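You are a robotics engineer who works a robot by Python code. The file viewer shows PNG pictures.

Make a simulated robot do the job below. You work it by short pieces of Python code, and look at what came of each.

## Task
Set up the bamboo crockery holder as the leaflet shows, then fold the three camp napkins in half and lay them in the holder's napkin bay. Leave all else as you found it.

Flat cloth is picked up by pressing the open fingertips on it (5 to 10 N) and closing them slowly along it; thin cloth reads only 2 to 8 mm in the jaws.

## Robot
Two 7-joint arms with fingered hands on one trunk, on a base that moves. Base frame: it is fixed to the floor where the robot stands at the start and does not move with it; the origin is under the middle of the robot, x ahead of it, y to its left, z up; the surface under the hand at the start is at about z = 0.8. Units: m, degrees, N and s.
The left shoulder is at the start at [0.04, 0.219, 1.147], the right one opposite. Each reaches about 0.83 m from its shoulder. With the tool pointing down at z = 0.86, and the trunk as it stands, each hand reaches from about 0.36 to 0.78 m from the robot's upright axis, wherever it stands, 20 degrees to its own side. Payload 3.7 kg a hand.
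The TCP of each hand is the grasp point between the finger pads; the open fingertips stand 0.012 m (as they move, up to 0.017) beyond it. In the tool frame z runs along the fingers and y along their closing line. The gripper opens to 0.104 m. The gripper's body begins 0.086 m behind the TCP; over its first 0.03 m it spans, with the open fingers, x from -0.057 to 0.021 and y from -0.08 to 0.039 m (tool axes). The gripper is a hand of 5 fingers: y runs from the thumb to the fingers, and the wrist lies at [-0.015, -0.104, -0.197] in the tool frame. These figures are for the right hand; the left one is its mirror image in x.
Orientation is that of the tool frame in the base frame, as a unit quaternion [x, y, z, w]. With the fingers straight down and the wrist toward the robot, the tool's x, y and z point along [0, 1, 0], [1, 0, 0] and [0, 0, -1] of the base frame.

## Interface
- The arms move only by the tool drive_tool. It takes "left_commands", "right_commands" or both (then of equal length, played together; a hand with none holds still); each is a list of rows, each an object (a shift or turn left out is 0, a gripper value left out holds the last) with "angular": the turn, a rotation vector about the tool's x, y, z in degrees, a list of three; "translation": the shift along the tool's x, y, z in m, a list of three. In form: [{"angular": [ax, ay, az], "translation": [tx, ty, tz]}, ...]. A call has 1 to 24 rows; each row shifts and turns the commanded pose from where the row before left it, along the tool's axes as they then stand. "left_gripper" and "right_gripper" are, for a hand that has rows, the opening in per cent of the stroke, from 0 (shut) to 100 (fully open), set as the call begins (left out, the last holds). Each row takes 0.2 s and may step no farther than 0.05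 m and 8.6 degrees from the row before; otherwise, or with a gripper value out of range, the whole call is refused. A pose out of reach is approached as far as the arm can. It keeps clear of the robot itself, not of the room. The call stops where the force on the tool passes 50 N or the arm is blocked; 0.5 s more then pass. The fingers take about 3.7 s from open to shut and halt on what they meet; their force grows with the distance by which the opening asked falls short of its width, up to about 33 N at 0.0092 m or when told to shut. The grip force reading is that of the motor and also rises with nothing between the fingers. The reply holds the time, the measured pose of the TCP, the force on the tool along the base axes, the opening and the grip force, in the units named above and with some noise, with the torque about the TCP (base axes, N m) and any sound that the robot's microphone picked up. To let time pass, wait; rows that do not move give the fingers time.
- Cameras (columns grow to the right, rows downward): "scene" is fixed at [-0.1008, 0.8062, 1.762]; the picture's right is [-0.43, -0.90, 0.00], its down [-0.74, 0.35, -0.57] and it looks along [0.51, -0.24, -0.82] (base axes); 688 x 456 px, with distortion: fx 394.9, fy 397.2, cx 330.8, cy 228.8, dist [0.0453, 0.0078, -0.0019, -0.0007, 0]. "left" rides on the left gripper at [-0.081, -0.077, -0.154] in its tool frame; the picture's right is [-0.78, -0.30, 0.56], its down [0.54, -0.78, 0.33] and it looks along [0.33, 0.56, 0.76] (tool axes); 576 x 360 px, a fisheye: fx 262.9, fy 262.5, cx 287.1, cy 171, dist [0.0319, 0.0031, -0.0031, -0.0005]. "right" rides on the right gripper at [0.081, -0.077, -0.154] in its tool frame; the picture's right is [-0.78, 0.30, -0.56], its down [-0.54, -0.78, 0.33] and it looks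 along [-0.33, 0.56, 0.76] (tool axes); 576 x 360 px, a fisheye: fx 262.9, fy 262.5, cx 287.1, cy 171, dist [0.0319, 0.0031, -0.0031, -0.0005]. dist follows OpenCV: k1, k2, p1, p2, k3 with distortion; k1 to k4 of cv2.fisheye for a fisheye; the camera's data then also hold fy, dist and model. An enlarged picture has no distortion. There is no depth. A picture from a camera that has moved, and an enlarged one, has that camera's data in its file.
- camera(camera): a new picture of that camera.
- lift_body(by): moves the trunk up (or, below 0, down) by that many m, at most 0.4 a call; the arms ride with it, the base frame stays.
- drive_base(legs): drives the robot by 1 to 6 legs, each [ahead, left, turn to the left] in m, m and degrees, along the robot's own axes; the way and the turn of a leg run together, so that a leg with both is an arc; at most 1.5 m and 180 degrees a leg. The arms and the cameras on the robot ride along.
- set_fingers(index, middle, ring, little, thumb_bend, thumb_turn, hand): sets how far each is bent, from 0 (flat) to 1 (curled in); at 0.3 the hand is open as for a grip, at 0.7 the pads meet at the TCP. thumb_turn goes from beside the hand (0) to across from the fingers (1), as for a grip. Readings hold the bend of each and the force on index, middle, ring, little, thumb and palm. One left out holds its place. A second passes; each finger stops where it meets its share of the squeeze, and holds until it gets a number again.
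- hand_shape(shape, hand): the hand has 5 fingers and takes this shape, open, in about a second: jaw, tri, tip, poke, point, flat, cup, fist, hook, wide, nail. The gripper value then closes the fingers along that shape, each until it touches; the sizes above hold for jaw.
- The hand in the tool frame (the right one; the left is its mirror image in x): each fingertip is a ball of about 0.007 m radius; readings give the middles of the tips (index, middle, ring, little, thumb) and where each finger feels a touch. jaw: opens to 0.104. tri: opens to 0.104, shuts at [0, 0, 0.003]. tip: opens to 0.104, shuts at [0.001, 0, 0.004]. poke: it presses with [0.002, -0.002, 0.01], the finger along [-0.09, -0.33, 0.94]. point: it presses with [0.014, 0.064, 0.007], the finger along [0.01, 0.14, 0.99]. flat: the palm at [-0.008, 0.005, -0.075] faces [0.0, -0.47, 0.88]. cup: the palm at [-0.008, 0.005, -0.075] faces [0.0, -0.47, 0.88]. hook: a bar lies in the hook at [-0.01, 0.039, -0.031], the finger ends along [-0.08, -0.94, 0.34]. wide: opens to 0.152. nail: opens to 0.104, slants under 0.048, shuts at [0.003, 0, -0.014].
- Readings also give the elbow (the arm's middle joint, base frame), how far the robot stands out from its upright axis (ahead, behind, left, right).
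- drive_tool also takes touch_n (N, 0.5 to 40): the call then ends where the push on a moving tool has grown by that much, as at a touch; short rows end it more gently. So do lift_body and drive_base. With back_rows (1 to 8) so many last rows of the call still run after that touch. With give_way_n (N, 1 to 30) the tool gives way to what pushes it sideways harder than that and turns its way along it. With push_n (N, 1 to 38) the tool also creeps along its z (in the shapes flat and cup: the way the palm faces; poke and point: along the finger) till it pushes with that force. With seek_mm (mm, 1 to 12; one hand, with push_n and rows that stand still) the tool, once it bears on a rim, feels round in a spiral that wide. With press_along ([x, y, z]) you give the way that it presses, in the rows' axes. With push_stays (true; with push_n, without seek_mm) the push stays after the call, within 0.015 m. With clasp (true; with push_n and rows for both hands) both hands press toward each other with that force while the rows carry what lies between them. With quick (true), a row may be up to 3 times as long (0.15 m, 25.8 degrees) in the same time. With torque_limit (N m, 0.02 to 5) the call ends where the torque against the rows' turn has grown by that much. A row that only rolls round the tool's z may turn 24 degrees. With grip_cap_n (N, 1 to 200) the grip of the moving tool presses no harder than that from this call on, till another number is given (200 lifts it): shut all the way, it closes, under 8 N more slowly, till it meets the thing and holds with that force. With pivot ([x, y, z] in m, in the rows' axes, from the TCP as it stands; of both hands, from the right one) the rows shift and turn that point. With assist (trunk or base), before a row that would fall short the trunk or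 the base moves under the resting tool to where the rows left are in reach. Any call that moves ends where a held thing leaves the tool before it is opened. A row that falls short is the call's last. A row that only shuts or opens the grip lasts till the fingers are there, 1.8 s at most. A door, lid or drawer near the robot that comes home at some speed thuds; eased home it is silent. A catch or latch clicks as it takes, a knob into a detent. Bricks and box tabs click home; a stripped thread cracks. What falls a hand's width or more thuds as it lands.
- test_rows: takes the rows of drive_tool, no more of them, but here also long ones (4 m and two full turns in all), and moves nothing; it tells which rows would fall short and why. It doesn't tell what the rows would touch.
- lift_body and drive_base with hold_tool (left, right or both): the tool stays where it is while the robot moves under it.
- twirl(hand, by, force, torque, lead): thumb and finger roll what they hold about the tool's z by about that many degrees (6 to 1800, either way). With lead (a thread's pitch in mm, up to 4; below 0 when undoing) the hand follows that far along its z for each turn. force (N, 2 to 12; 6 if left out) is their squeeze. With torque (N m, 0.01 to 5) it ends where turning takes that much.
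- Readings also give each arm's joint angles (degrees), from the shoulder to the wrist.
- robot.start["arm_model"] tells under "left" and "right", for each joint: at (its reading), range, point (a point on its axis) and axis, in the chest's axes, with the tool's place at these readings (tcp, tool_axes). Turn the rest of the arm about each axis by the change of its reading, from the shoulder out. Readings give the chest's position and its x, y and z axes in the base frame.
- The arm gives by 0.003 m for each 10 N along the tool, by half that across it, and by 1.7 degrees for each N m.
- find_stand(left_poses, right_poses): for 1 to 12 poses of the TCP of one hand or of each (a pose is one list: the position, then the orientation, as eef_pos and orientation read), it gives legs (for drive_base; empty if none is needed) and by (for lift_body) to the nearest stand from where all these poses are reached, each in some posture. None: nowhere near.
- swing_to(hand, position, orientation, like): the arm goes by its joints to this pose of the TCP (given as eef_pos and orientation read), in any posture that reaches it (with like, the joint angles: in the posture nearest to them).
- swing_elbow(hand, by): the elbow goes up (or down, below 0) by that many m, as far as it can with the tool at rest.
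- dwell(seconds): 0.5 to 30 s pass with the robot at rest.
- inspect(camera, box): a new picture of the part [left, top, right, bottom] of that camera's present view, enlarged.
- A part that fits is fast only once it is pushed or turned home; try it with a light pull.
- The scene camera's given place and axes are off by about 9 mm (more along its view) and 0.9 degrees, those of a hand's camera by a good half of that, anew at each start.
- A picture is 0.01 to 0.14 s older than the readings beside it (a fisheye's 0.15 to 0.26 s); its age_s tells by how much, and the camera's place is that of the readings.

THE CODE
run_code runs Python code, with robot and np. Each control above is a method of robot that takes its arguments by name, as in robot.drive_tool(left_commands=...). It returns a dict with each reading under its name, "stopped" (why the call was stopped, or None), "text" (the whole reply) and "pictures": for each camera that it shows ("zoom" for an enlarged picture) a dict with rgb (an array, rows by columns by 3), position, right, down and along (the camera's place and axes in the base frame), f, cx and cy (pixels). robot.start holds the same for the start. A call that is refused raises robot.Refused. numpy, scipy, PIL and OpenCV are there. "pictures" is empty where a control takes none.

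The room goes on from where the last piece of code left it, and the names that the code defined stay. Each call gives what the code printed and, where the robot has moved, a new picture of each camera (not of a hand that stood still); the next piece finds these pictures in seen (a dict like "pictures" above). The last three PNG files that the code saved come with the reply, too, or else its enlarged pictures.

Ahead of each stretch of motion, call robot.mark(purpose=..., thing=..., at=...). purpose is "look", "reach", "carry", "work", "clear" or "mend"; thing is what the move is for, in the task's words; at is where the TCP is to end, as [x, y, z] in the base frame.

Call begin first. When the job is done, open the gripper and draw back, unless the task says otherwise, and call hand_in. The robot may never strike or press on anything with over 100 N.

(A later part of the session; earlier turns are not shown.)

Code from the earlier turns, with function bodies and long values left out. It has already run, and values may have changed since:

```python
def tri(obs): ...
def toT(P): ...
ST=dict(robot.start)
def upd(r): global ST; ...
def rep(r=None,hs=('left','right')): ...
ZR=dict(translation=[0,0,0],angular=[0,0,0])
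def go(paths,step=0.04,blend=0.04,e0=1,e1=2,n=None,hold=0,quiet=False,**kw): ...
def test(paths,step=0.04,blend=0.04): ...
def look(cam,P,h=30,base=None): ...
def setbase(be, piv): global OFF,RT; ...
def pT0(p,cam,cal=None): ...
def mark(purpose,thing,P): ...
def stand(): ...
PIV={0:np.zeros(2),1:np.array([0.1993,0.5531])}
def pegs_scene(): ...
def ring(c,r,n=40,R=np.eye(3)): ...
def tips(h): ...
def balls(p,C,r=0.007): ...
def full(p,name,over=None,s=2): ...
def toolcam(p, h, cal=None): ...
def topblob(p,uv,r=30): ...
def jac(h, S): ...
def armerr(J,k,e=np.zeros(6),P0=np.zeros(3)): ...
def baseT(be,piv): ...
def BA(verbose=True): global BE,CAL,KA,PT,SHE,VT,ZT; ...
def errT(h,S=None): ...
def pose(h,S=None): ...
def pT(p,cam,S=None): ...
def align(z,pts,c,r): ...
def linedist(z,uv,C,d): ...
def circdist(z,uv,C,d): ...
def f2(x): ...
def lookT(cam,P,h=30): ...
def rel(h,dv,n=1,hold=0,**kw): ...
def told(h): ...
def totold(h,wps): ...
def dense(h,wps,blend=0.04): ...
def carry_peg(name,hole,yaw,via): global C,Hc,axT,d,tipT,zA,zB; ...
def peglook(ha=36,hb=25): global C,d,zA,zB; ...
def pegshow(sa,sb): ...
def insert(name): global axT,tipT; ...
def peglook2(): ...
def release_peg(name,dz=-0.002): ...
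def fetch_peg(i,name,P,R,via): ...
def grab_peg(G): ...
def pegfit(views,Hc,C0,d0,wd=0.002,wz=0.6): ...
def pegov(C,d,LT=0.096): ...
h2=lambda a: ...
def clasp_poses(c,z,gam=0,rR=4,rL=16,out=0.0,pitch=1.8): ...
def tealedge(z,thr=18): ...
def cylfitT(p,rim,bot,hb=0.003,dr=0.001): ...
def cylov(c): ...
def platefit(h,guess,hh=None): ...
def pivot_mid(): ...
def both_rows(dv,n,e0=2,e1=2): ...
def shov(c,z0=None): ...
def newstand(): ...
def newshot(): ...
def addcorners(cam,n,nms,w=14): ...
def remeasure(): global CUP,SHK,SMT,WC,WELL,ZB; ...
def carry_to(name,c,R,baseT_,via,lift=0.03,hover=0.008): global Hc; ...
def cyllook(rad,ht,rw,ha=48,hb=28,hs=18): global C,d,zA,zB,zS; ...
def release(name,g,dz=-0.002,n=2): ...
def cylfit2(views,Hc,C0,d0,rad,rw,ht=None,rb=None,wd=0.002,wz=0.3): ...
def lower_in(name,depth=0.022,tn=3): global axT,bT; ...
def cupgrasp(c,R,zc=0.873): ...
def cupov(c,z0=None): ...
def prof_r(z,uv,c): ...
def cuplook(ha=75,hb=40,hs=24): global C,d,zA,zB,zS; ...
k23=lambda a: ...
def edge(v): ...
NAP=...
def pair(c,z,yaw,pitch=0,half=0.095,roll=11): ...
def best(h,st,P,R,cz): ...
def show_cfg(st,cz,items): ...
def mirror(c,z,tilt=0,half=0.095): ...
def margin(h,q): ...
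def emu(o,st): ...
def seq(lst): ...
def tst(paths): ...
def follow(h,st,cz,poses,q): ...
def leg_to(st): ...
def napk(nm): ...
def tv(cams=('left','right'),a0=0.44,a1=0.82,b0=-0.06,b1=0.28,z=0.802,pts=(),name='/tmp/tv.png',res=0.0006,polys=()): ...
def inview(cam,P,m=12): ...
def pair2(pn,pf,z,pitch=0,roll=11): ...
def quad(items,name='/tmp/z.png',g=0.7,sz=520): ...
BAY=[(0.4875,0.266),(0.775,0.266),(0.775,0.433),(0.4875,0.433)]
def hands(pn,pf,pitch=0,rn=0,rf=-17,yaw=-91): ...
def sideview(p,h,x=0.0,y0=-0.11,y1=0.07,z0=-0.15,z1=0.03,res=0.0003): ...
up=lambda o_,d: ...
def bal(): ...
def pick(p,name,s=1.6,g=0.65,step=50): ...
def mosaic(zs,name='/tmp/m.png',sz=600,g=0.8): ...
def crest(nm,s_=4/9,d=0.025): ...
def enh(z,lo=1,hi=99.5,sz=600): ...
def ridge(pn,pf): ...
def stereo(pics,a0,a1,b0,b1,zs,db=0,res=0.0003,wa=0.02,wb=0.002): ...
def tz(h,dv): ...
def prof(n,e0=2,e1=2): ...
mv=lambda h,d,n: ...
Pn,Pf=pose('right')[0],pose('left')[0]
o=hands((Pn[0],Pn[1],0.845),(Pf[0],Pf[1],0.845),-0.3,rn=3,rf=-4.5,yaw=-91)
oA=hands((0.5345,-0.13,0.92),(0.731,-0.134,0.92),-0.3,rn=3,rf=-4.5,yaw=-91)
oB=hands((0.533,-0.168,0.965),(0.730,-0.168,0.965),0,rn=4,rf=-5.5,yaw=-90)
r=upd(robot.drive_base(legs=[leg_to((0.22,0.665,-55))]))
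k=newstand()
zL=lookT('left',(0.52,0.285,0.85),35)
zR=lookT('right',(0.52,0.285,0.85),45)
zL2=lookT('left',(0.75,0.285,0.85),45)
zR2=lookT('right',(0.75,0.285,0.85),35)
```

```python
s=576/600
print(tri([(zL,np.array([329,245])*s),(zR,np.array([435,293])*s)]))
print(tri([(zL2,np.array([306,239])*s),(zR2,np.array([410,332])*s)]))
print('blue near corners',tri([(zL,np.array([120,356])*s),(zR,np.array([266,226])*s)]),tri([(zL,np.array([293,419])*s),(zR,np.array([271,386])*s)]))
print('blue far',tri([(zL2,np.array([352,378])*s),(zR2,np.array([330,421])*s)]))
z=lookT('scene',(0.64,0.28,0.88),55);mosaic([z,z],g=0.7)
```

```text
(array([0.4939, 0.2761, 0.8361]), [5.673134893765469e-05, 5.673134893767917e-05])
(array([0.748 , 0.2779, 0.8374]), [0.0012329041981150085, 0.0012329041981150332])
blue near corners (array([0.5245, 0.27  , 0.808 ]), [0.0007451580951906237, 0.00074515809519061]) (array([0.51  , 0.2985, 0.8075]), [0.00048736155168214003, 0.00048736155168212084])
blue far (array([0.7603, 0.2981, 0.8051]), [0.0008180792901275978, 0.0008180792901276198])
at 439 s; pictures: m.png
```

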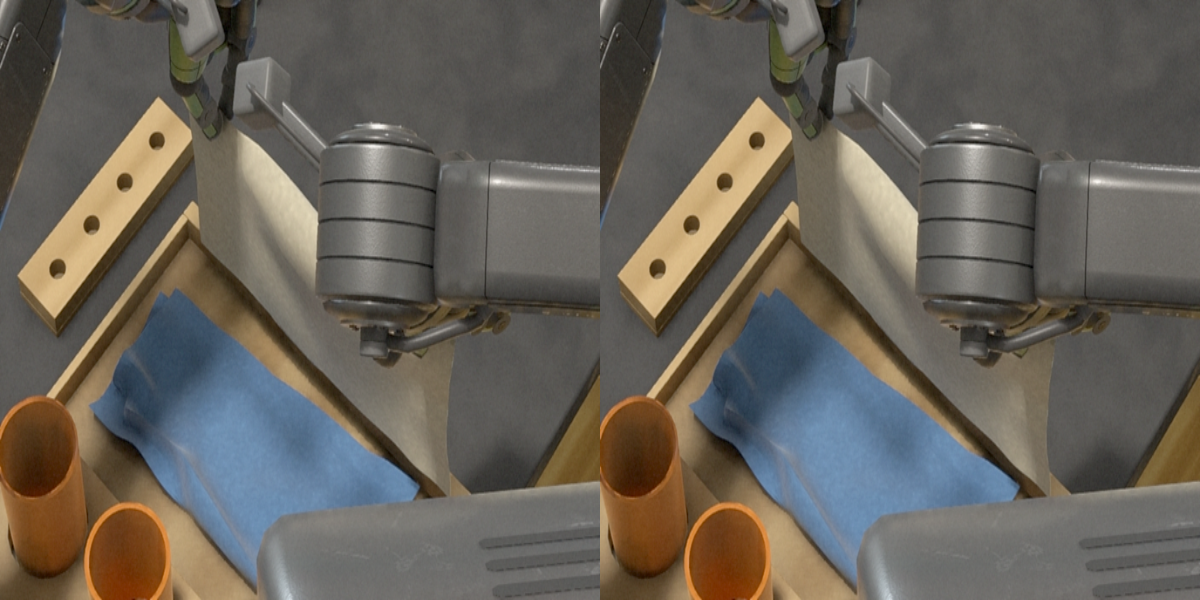

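```python
o0=hands((0.540,0.283,0.934),(0.7355,0.279,0.934),0,rn=4,rf=-5.5,yaw=-90.5)
o1=hands((0.540,0.338,0.880),(0.7355,0.336,0.880),0,rn=4,rf=-5.5,yaw=-90.5)
o2=hands((0.540,0.389,0.833),(0.7355,0.388,0.833),0,rn=4,rf=-5.5,yaw=-90.5)
test(seq([o0,o1,o2]))
r=go(seq([o0,o1,o2]),step=0.016,blend=0.008)
tv(a0=0.45,a1=0.82,b0=0.22,b1=0.47,z=0.815,polys=[BAY],res=0.0005)
```

```text
7 every row is in reach
left fingertips at the last pose, as now bent (base frame): [[0.505, 0.658, 0.83], [0.514, 0.673, 0.89], [0.53, 0.683, 0.895], [0.539, 0.688, 0.899], [0.5, 0.671, 0.831]]
right fingertips at the last pose, as now bent (base frame): [[0.325, 0.579, 0.831], [0.309, 0.58, 0.892], [0.293, 0.574, 0.897], [0.281, 0.57, 0.903], [0.318, 0.59, 0.832]]
stopped: None t 442.5 {"left joints allow a turn about the tool's z of": [100.0, -110.0], "right joints allow a turn about the tool's z of": [50.0, -120.0]}
left P [0.7351 0.3883 0.8324] ypr [-90.3  -0.2  -5.6] F [ 0.2 -0.4  0.7] T [ 0.08  0.02 -0.03] gap 0.006 gf 12.4 ff [0.0, 0.0, 0.0, 0.1, 0.0, 0.0] q [28.9, 45.2, -28.3, 89.2, 66.1, -62.8, -16.0]
right P [0.5395 0.3895 0.8328] ypr [-90.6   0.    4.1] F [ 0.2  0.2 -0.3] T [-0.06  0.01 -0.01] gap 0.0055 gf 11.5 ff [0.1, 0.0, 0.1, 0.0, 0.1, 0.1] q [66.1, -9.6, -98.9, 85.4, -142.9, 105.6, -48.7]
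at 443 s; pictures: scene, right, left, tv.png
```

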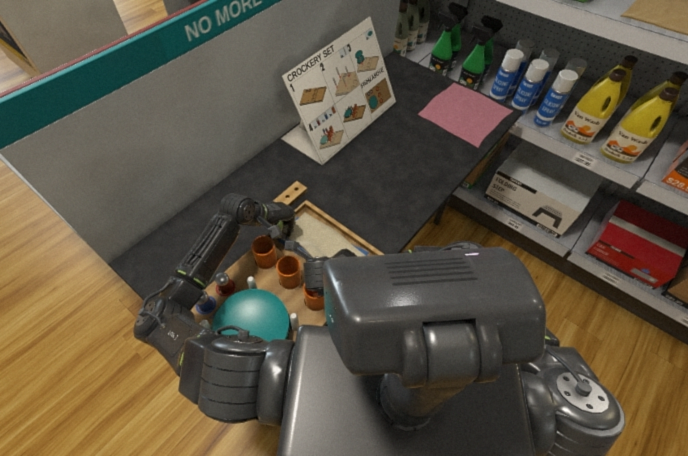

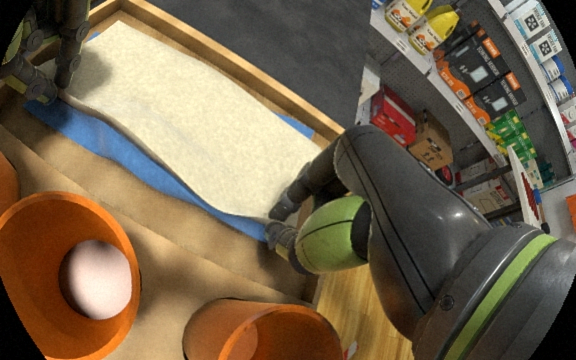

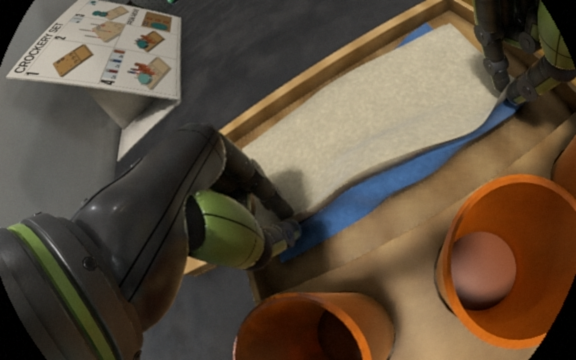

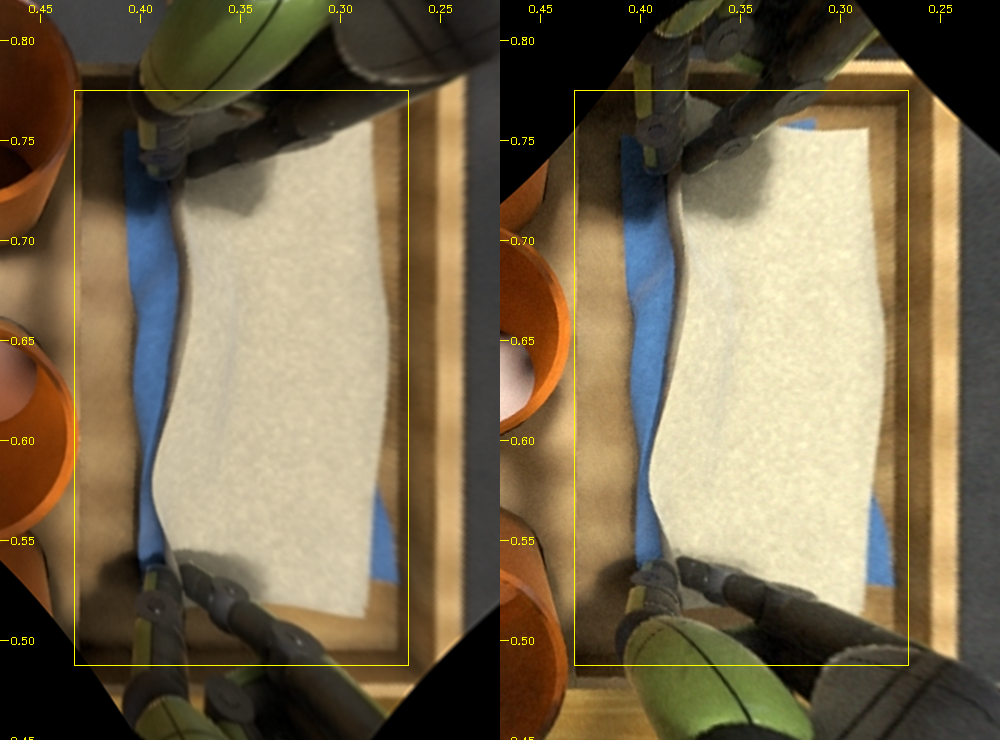

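```python
mark('clear','beige napkin',(0.533,0.355,0.94))
o4=hands((0.540,0.395,0.837),(0.7355,0.394,0.837),-1,rn=4,rf=-5.5,yaw=-90.5)
r=go(seq([o4]),n=4,left_gripper=22,right_gripper=22,quiet=True);print(r['stopped'],ST['left_finger_gap'],ST['right_finger_gap'])
o5=hands((0.539,0.397,0.875),(0.734,0.396,0.875),-1,rn=4,rf=-5.5,yaw=-90.5)
o6=hands((0.533,0.355,0.94),(0.725,0.355,0.94),0,rn=3.5,rf=-5.5,yaw=-90.5)
r=go(seq([o5]),step=0.02,e1=0,quiet=True,left_gripper=22,right_gripper=22);print(r['stopped'])
r=go(seq([o6]),step=0.03,e0=0,left_gripper=41,right_gripper=41)
tv(a0=0.45,a1=0.82,b0=0.22,b1=0.47,z=0.815,polys=[BAY],res=0.0005)
quad([('left',(0.535,0.335,0.815),55),('right',(0.73,0.34,0.815),55),('left',(0.73,0.34,0.815),70),('right',(0.535,0.335,0.815),70)],g=1.0,sz=600)
```

```text
None 0.0242 0.0247
None
stopped: None t 447.7 {"left joints allow a turn about the tool's z of": [100.0, -190.0], "right joints allow a turn about the tool's z of": [240.0, -110.0]}
left P [0.7248 0.3541 0.9385] ypr [-90.4  -0.6  -5.5] F [ 0.4 -0.3  0.4] T [ 0.07  0.05 -0.04] gap 0.0422 gf 0.1 ff [0.1, 0.1, 0.1, 0.1, 0.0, 0.0] q [42.9, 43.4, -29.4, 93.2, 66.0, -76.6, -6.5]
right P [0.5322 0.3556 0.9401] ypr [-90.4  -0.1   3.8] F [ 0.1  0.5 -0.5] T [-0.11  0.01 -0.02] gap 0.0422 gf 0.0 ff [0.0, 0.1, 0.0, 0.0, 0.0, 0.0] q [81.8, -4.6, -93.4, 94.5, -128.2, 109.8, -50.0]
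at 448 s; pictures: scene, right, left, tv.png, z.png
```

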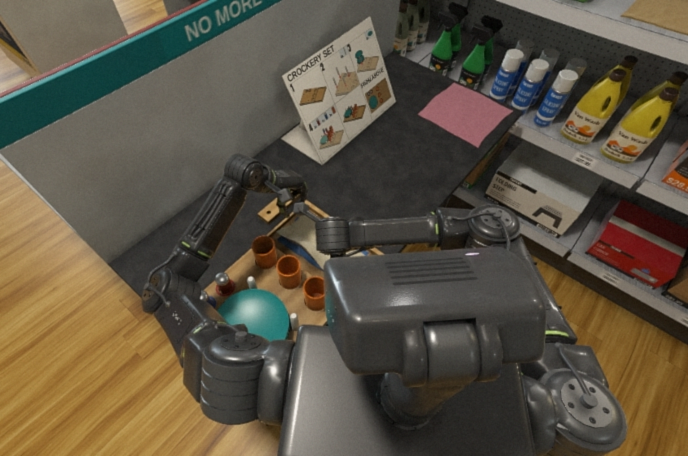

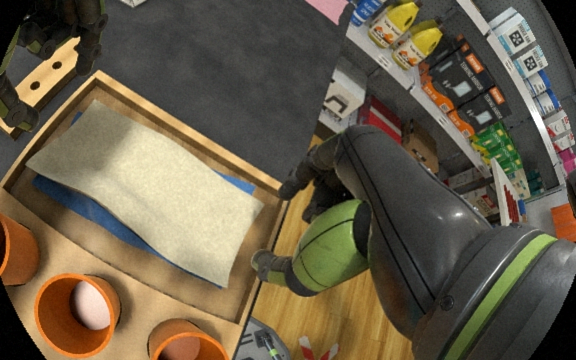

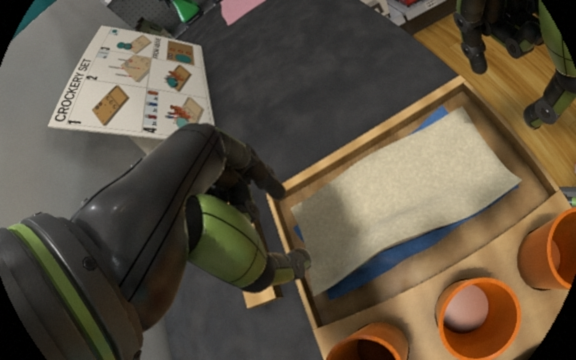

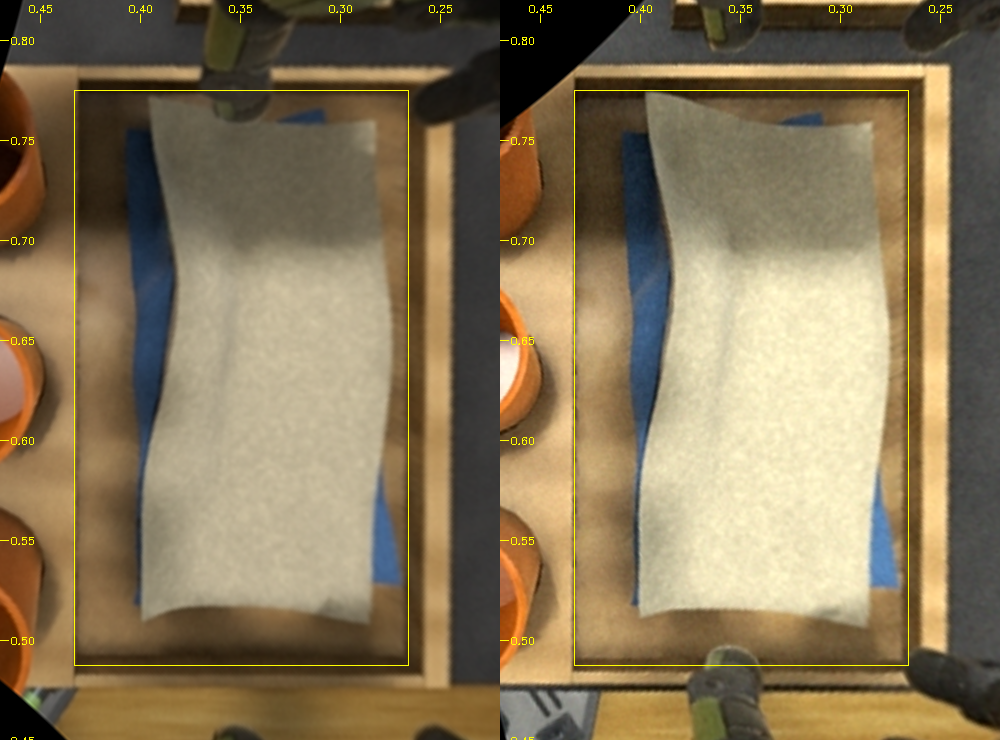

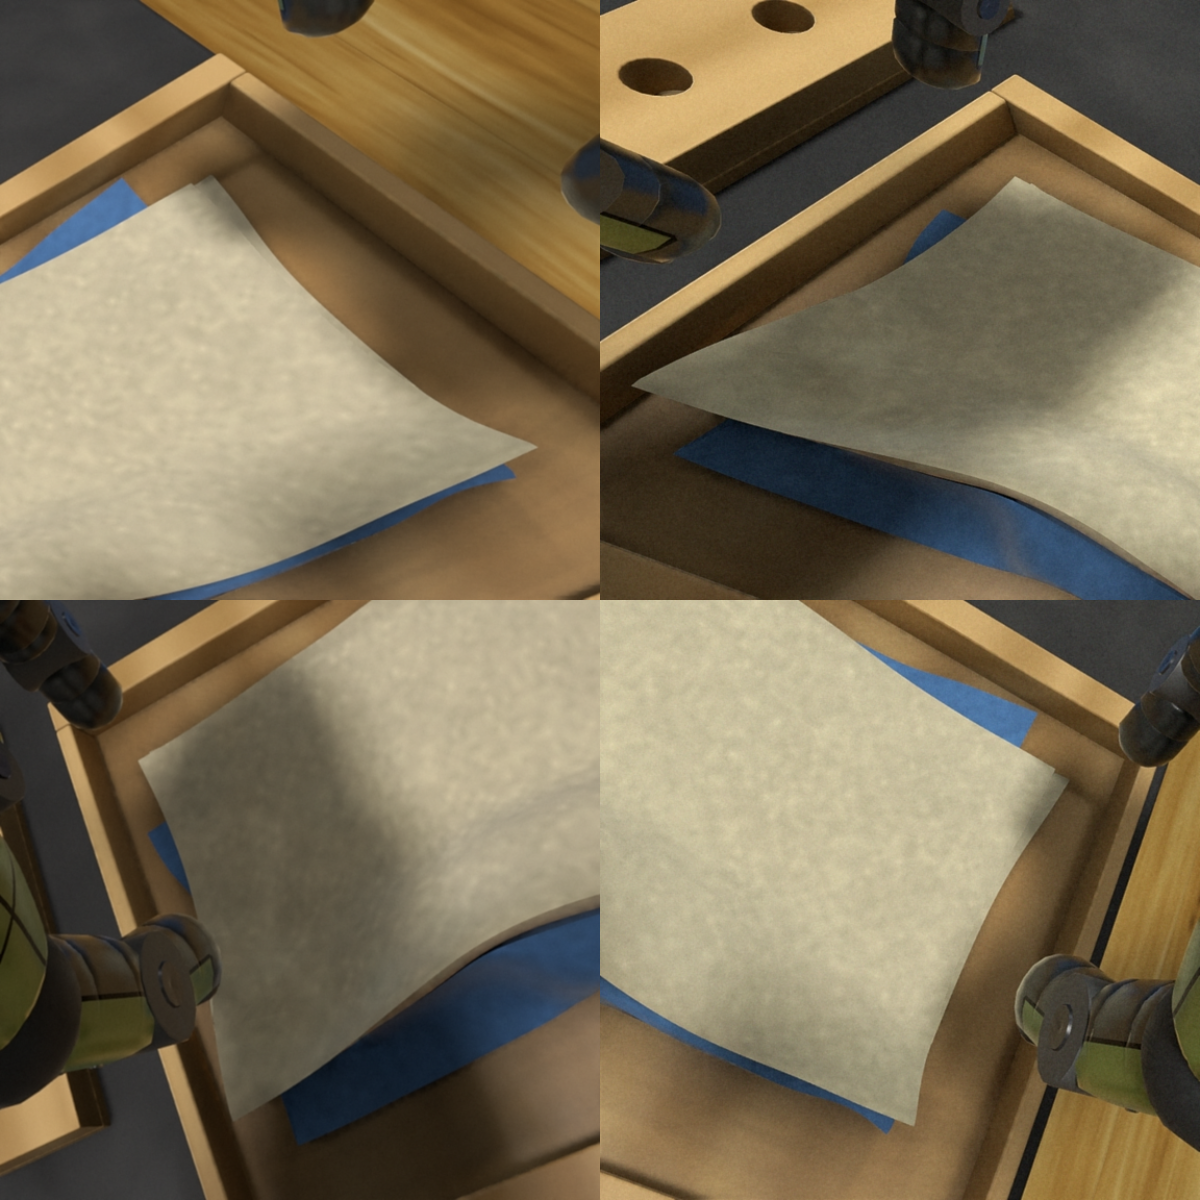

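```python
mark('mend','blue napkin: square the near end of the stack',(0.538,0.322,0.828))
oA=hands((0.538,0.340,0.86),(0.725,0.355,0.94),-3,rn=2.5,rf=-5.5,yaw=-90.5)
oB=hands((0.538,0.338,0.834),(0.725,0.355,0.94),-3,rn=2.5,rf=-5.5,yaw=-90.5)
r=go({'right':[oA['right'],oB['right']]},step=0.025,blend=0.01,right_gripper=14,quiet=True);rep(r,['right'])
r=rel('right',(0,0,-0.014),n=7,touch_n=1.5);print(tips('right')[[0,4]].round(4))
tv(cams=('left',),a0=0.45,a1=0.82,b0=0.22,b1=0.47,z=0.815,polys=[BAY],res=0.0005)
```

```text
stopped: None t 449.4 {"right joints allow a turn about the tool's z of": [60.0, -110.0]}
right P [0.5383 0.337  0.8337] ypr [-90.5  -2.9   2.2] F [ 0.1  0.5 -0.3] T [-0.09  0.03 -0.01] gap 0.0163 gf 0.0 ff [0.0, 0.1, 0.0, 0.0, 0.0, 0.1] q [70.2, -4.2, -98.3, 83.1, -137.7, 98.9, -54.7]
stopped: stopped in row 7 (right hand): the force on the tool changed by as much as was asked; the commanded pose now lies on the row's line, as far along as the tool got t 451.3 {"right joints allow a turn about the tool's z of": [50.0, -110.0], 'stopped in row 7 (right hand)': "the force on the tool changed by as much as was asked; the commanded pose now lies on the row's line, as far along as the tool got"}
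right P [0.5382 0.3376 0.8238] ypr [-90.5  -2.8   2.2] F [0.3 0.4 2.6] T [-0.14  0.02 -0.01] gap 0.0146 gf 0.0 ff [0.1, 0.0, 0.0, 0.1, 0.0, 0.1] q [69.4, -4.5, -99.2, 82.0, -138.4, 97.8, -54.4]
[[0.5381 0.3238 0.8187]
 [0.5384 0.3526 0.8219]]
at 451 s; pictures: scene, right, tv.png
```

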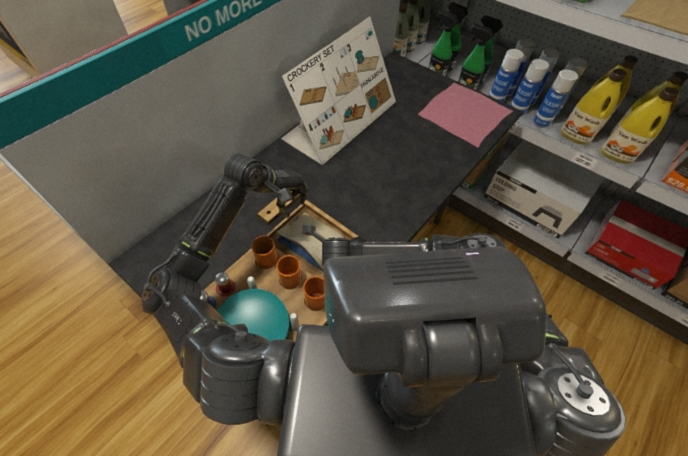

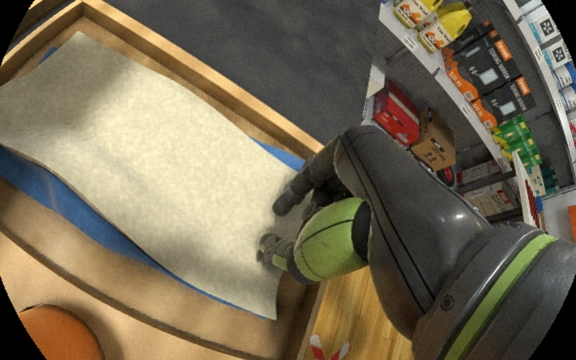

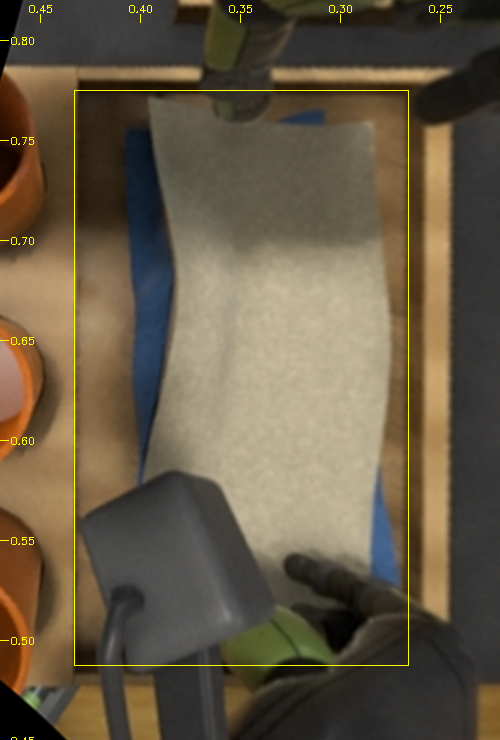

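```python
r=rel('right',(0,-0.009,0),n=3);print(tips('right')[[0,4]].round(4))
tv(a0=0.47,a1=0.66,b0=0.24,b1=0.44,z=0.813,polys=[BAY],res=0.0003)
quad([('left',(0.535,0.28,0.815),35),('right',(0.56,0.33,0.815),110)],g=0.9,sz=600)
```

```text
stopped: None t 452.4 {"right joints allow a turn about the tool's z of": [60.0, -100.0]}
right P [0.5377 0.3285 0.8237] ypr [-90.6  -2.9   2.2] F [0.2 1.  0.7] T [-0.11  0.04 -0.02] gap 0.0156 gf 0.1 ff [0.0, 0.0, 0.1, 0.1, 0.1, 0.0] q [69.8, -3.7, -99.1, 81.6, -138.2, 96.9, -55.3]
[[0.5376 0.3148 0.8186]
 [0.5379 0.3435 0.8219]]
at 453 s; pictures: scene, right, tv.png, z.png
```

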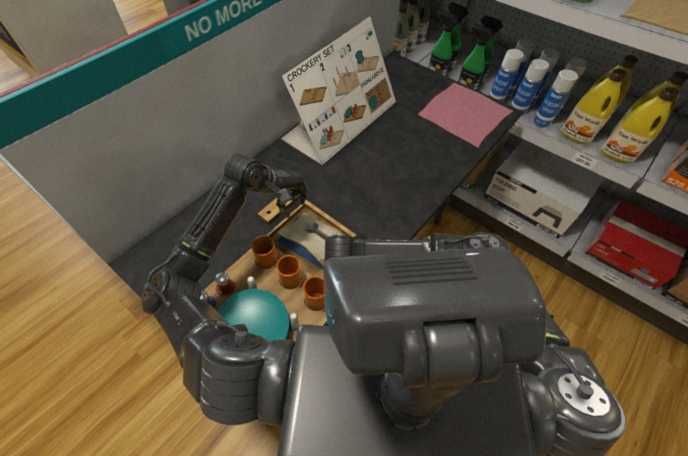

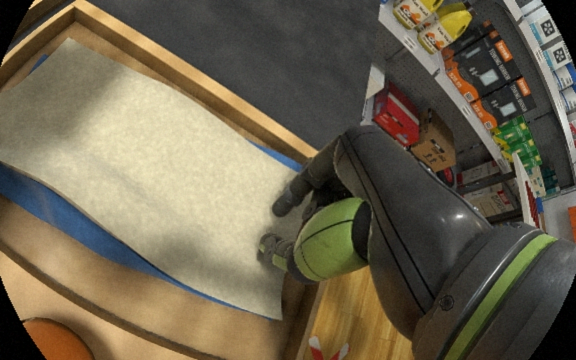

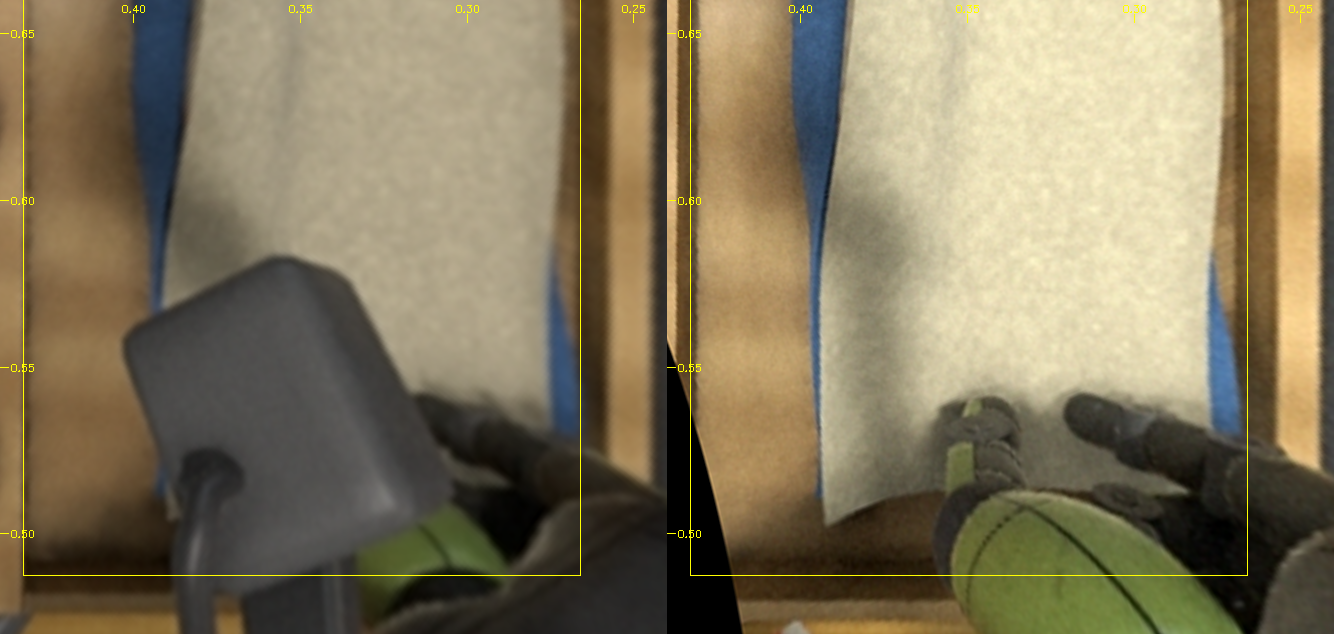

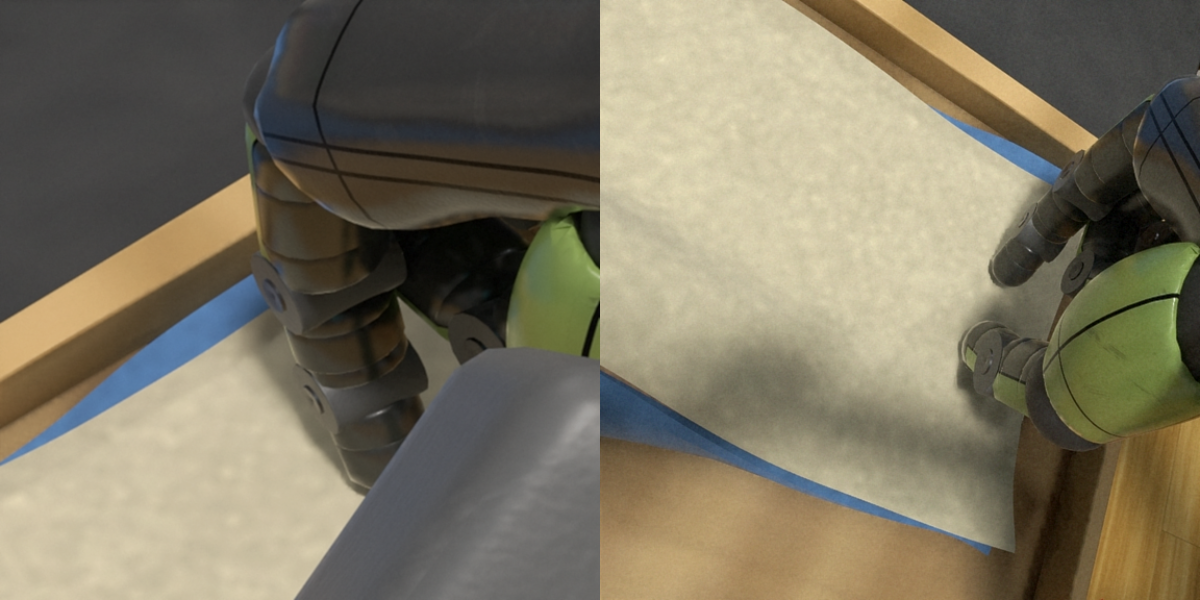

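```python
r=rel('right',(0,-0.0075,-0.0006),n=3);print(tips('right')[[0,4]].round(4))
mark('clear','napkin stack',(0.533,0.355,0.94))
oA=hands((0.538,0.322,0.85),(0.725,0.355,0.94),-3,rn=2.5,rf=-5.5,yaw=-90.5)
oB=hands((0.533,0.345,0.94),(0.725,0.355,0.94),0,rn=3.5,rf=-5.5,yaw=-90.5)
r=go({'right':[oA['right']]},n=1,quiet=True)
r=go({'right':[oB['right']]},step=0.03,e0=0,right_gripper=41)
tv(a0=0.45,a1=0.82,b0=0.22,b1=0.47,z=0.815,polys=[BAY],res=0.0005)
quad([('left',(0.525,0.285,0.815),30),('right',(0.525,0.285,0.815),40),('left',(0.63,0.33,0.815),110),('right',(0.63,0.33,0.815),110)],g=1.0,sz=600)
```

```text
stopped: None t 453.6 {"right joints allow a turn about the tool's z of": [60.0, -100.0]}
right P [0.5379 0.3212 0.8232] ypr [-90.5  -2.9   2.2] F [0.3 1.3 1.3] T [-0.13  0.04 -0.02] gap 0.0132 gf 0.0 ff [0.0, 0.0, 0.0, 0.0, 0.0, 0.0] q [70.0, -3.1, -99.2, 81.1, -138.1, 96.0, -56.0]
[[0.5385 0.3098 0.8189]
 [0.5381 0.3362 0.8214]]
stopped: None t 455.9 {"right joints allow a turn about the tool's z of": [240.0, -100.0]}
right P [0.533  0.3454 0.9391] ypr [-90.4   0.2   3.6] F [ 0.1  0.5 -0.5] T [-0.1   0.01 -0.01] gap 0.0389 gf 0.1 ff [0.0, 0.0, 0.0, 0.0, 0.0, 0.1] q [82.0, -3.9, -93.8, 93.6, -128.5, 108.8, -51.1]
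at 456 s; pictures: scene, right, tv.png, z.png
```

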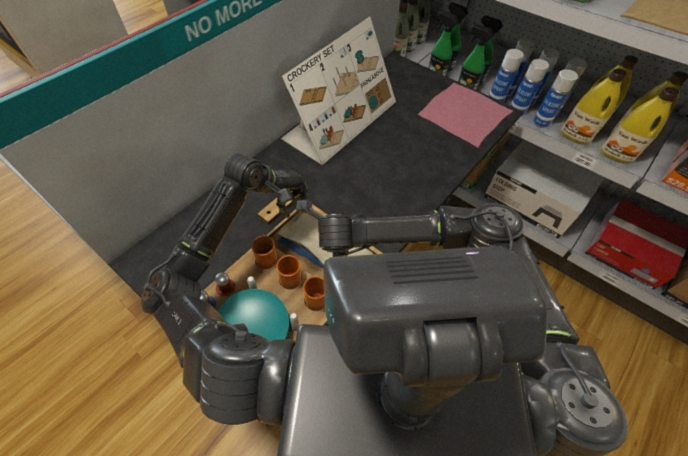

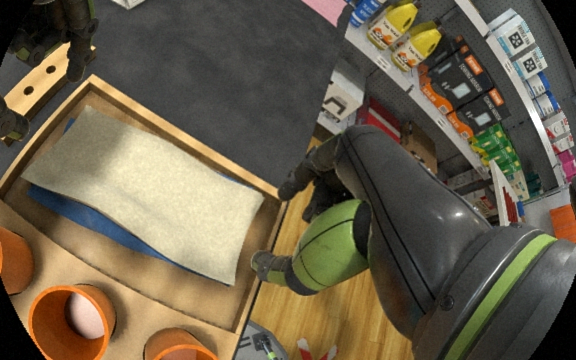

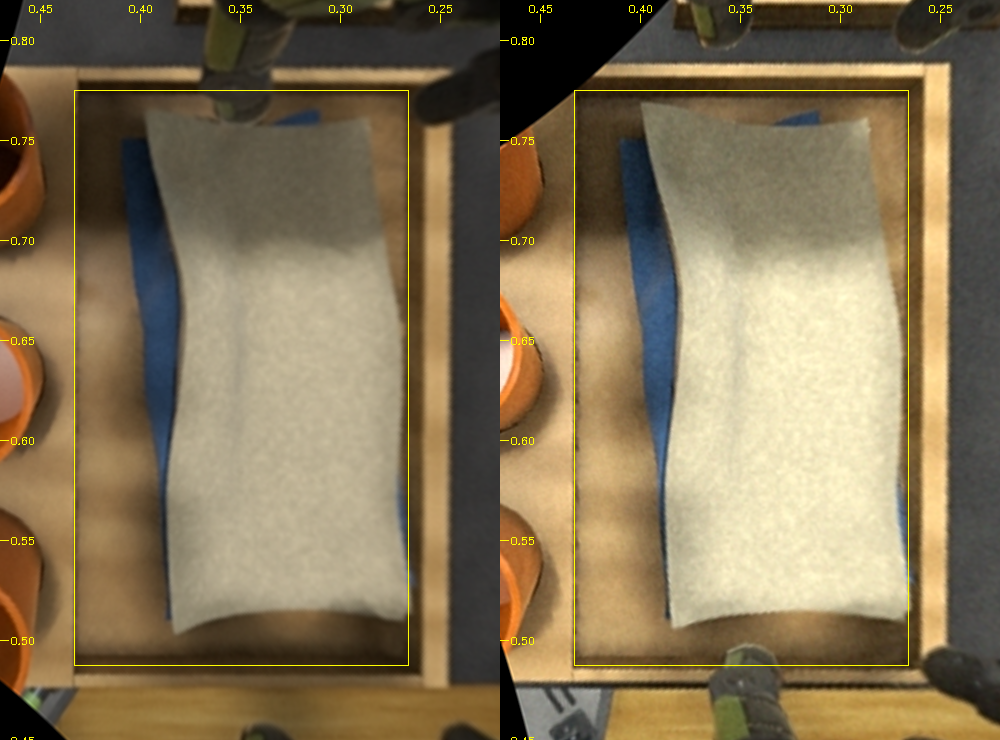

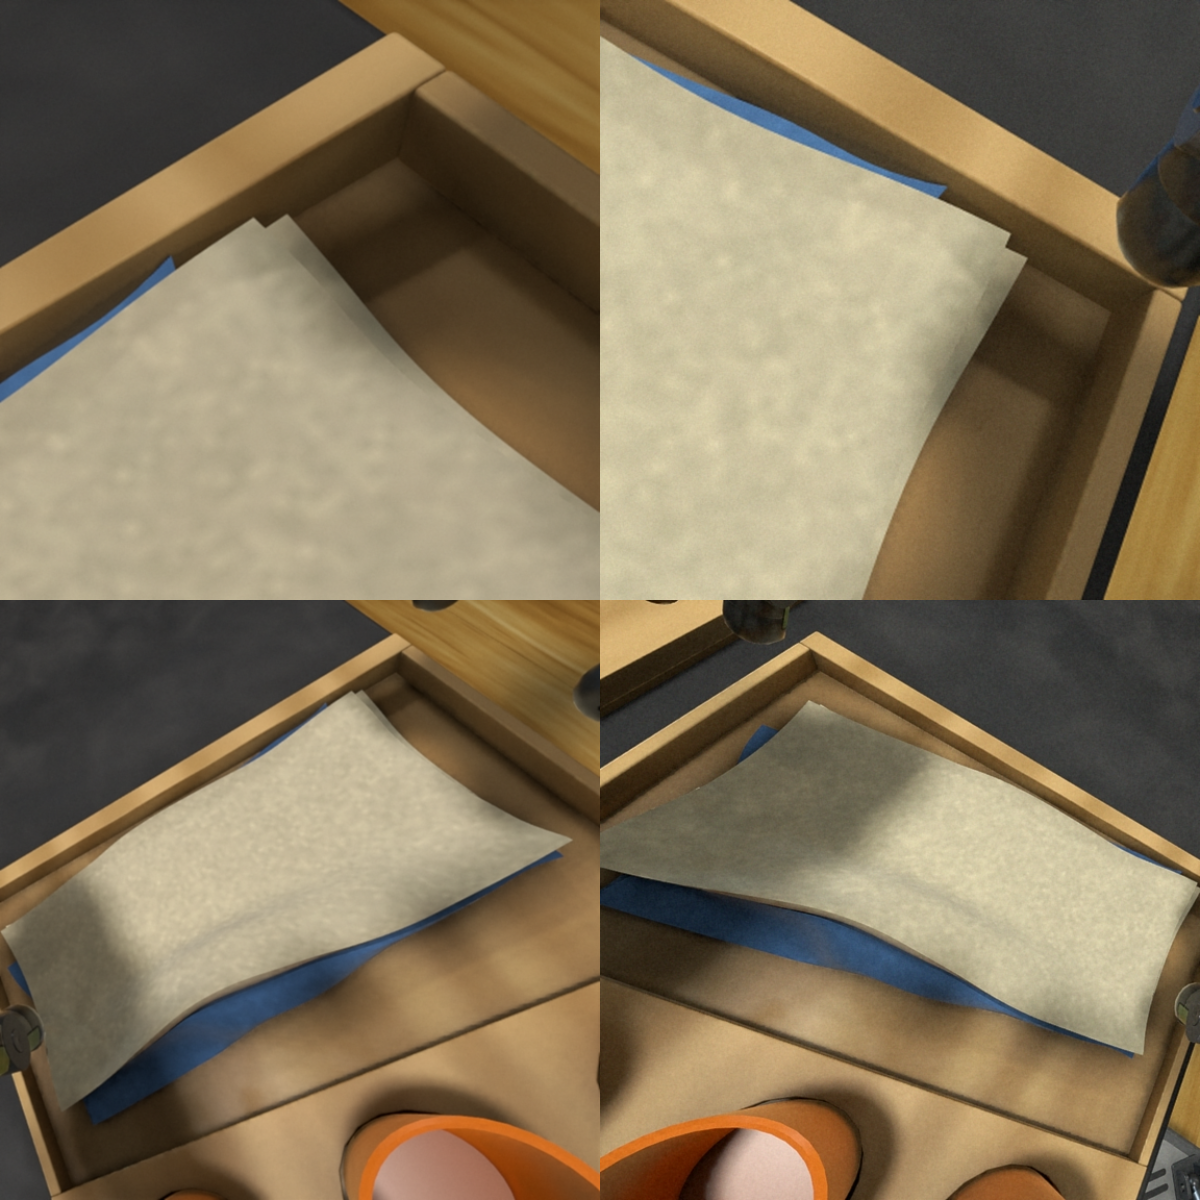

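```python
mark('reach','pink napkin',(0.527,-0.434,0.8125))
r=upd(robot.drive_base(legs=[leg_to((0.222,-0.075,-55))]));print(r['stopped'],stand())
k=newstand();setbase(BE[k],PIV[k]);rep(r);print(toT(ST['left_elbow']),toT(ST['right_elbow']))
tv(a0=0.45,a1=0.80,b0=-0.60,b1=-0.28,z=0.803,pts=list(NAP['pink']),res=0.0005)
```

```text
None [  0.2193  -0.0744 -55.1798]
stopped: None t 460.0 {}
left P [ 0.7289 -0.3777  0.9393] ypr [-89.7  -0.5  -5.4] F [ 0.5 -0.   0.5] T [ 0.03  0.05 -0.03] gap 0.0422 gf 0.0 ff [0.2, 0.0, 0.0, 0.0, 0.0, 0.0] q [42.6, 43.6, -29.3, 93.4, 66.1, -76.4, -6.5]
right P [ 0.5372 -0.3886  0.9404] ypr [-89.9   0.2   3.6] F [ 0.2  0.6 -0.4] T [-0.1   0.01  0.  ] gap 0.0389 gf 0.0 ff [0.1, 0.1, 0.0, 0.0, 0.0, 0.0] q [82.1, -4.0, -93.8, 93.7, -128.5, 108.9, -51.0]
[ 0.6942 -0.0032  1.0379] [ 0.2741 -0.4643  1.1561]
at 460 s; pictures: scene, right, left, tv.png
```

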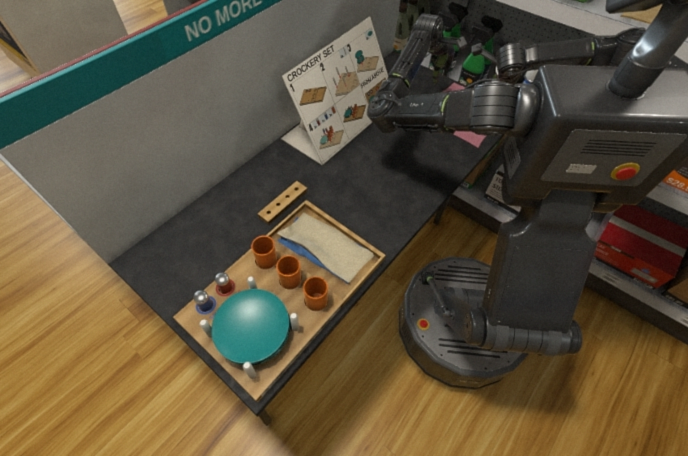

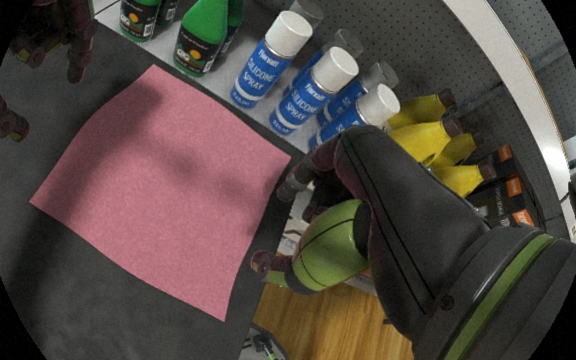

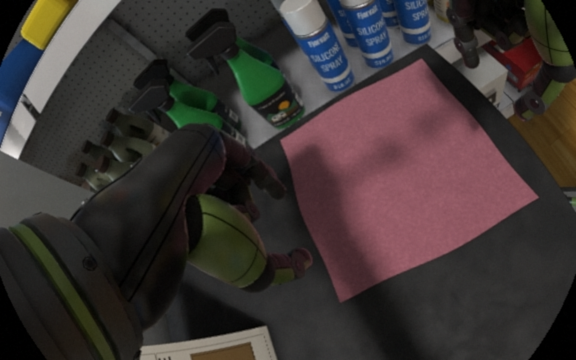

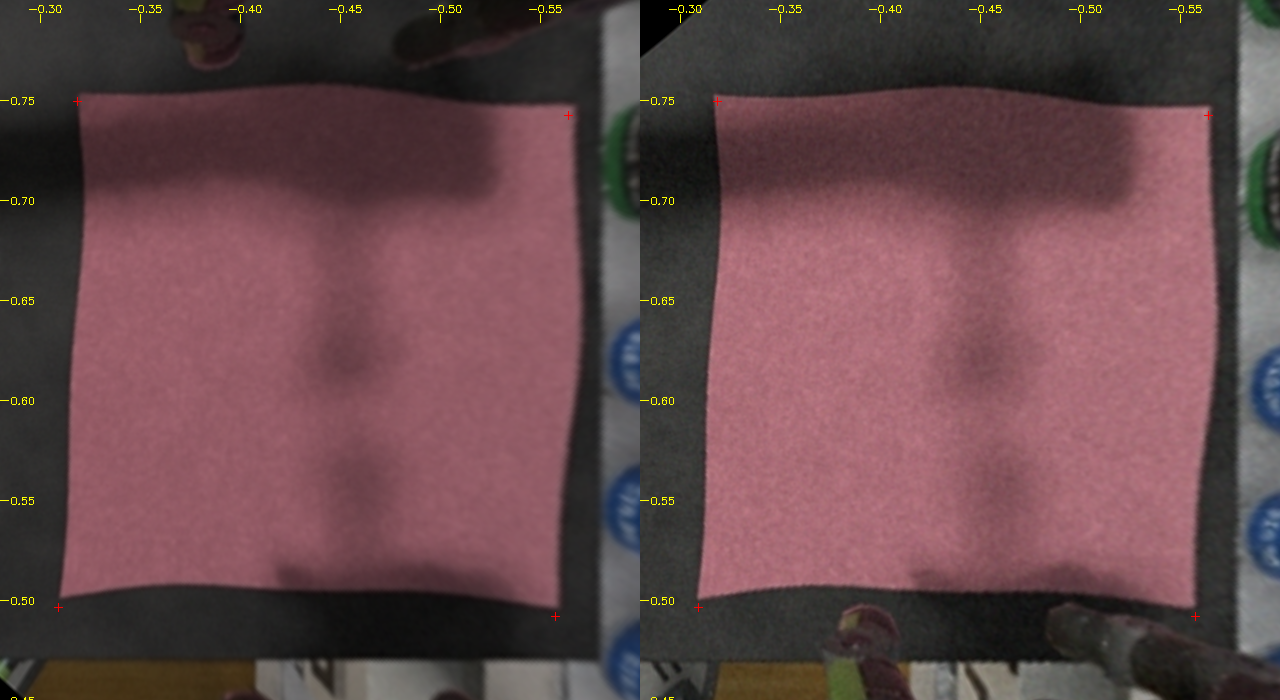

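```python
pn=(0.530,-0.432);pf=(0.731,-0.440)
oA=hands((pn[0],pn[1]+0.006,0.85),(pf[0],pf[1]+0.006,0.85),-0.3,rn=2.5,rf=-4.5,yaw=-92)
oB=hands((*pn,0.817),(*pf,0.817),-0.3,rn=2.5,rf=-4.5,yaw=-92)
test(seq([oA,oB]))
r=go(seq([oA,oB]),step=0.03,hold=2,blend=0.02,left_gripper=41,right_gripper=42,grip_cap_n=200)
F0={h:toT(ST[h+'_contact_force']) for h in ('left','right')};T0={h:toT(ST[h+'_ft_torque']) for h in ('left','right')}
print([tips(h)[[0,4]].round(4).tolist() for h in ('left','right')])
tv(a0=0.45,a1=0.80,b0=-0.60,b1=-0.28,z=0.803,pts=[pn,pf],res=0.0005)
```

```text
5 every row is in reach
left fingertips at the last pose, as now bent (base frame): [[0.859, -0.115, 0.812], [0.858, -0.081, 0.862], [0.872, -0.072, 0.869], [0.882, -0.067, 0.875], [0.836, -0.063, 0.813]]
right fingertips at the last pose, as now bent (base frame): [[0.67, -0.192, 0.813], [0.648, -0.168, 0.865], [0.631, -0.171, 0.872], [0.62, -0.175, 0.878], [0.647, -0.138, 0.815]]
stopped: None t 462.7 {'left_mean force': [0.64, -0.29, 0.7], 'right_mean force': [-0.02, 0.41, -0.32], "left joints allow a turn about the tool's z of": [50.0, -140.0], "right joints allow a turn about the tool's z of": [70.0, -110.0]}
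left P [ 0.7314 -0.4411  0.8165] ypr [-91.9  -0.3  -4.7] F [ 0.5 -0.4  0.8] T [ 0.09  0.03 -0.03] gap 0.0422 gf 0.1 ff [0.1, 0.0, 0.0, 0.0, 0.0, 0.0] q [41.9, 30.4, -35.1, 69.7, 60.8, -61.8, -21.4]
right P [ 0.5301 -0.4335  0.8169] ypr [-91.9  -0.5   2.7] F [ 0.2  0.5 -0.3] T [-0.08  0.02 -0.01] gap 0.0413 gf 0.1 ff [0.1, 0.1, 0.0, 0.0, 0.0, 0.0] q [72.6, -1.8, -104.3, 82.2, -136.3, 94.3, -51.4]
[[[0.7291, -0.4692, 0.812], [0.7315, -0.4117, 0.8136]], [[0.5287, -0.4625, 0.8116], [0.5318, -0.4033, 0.8142]]]
at 463 s; pictures: scene, right, left, tv.png
```

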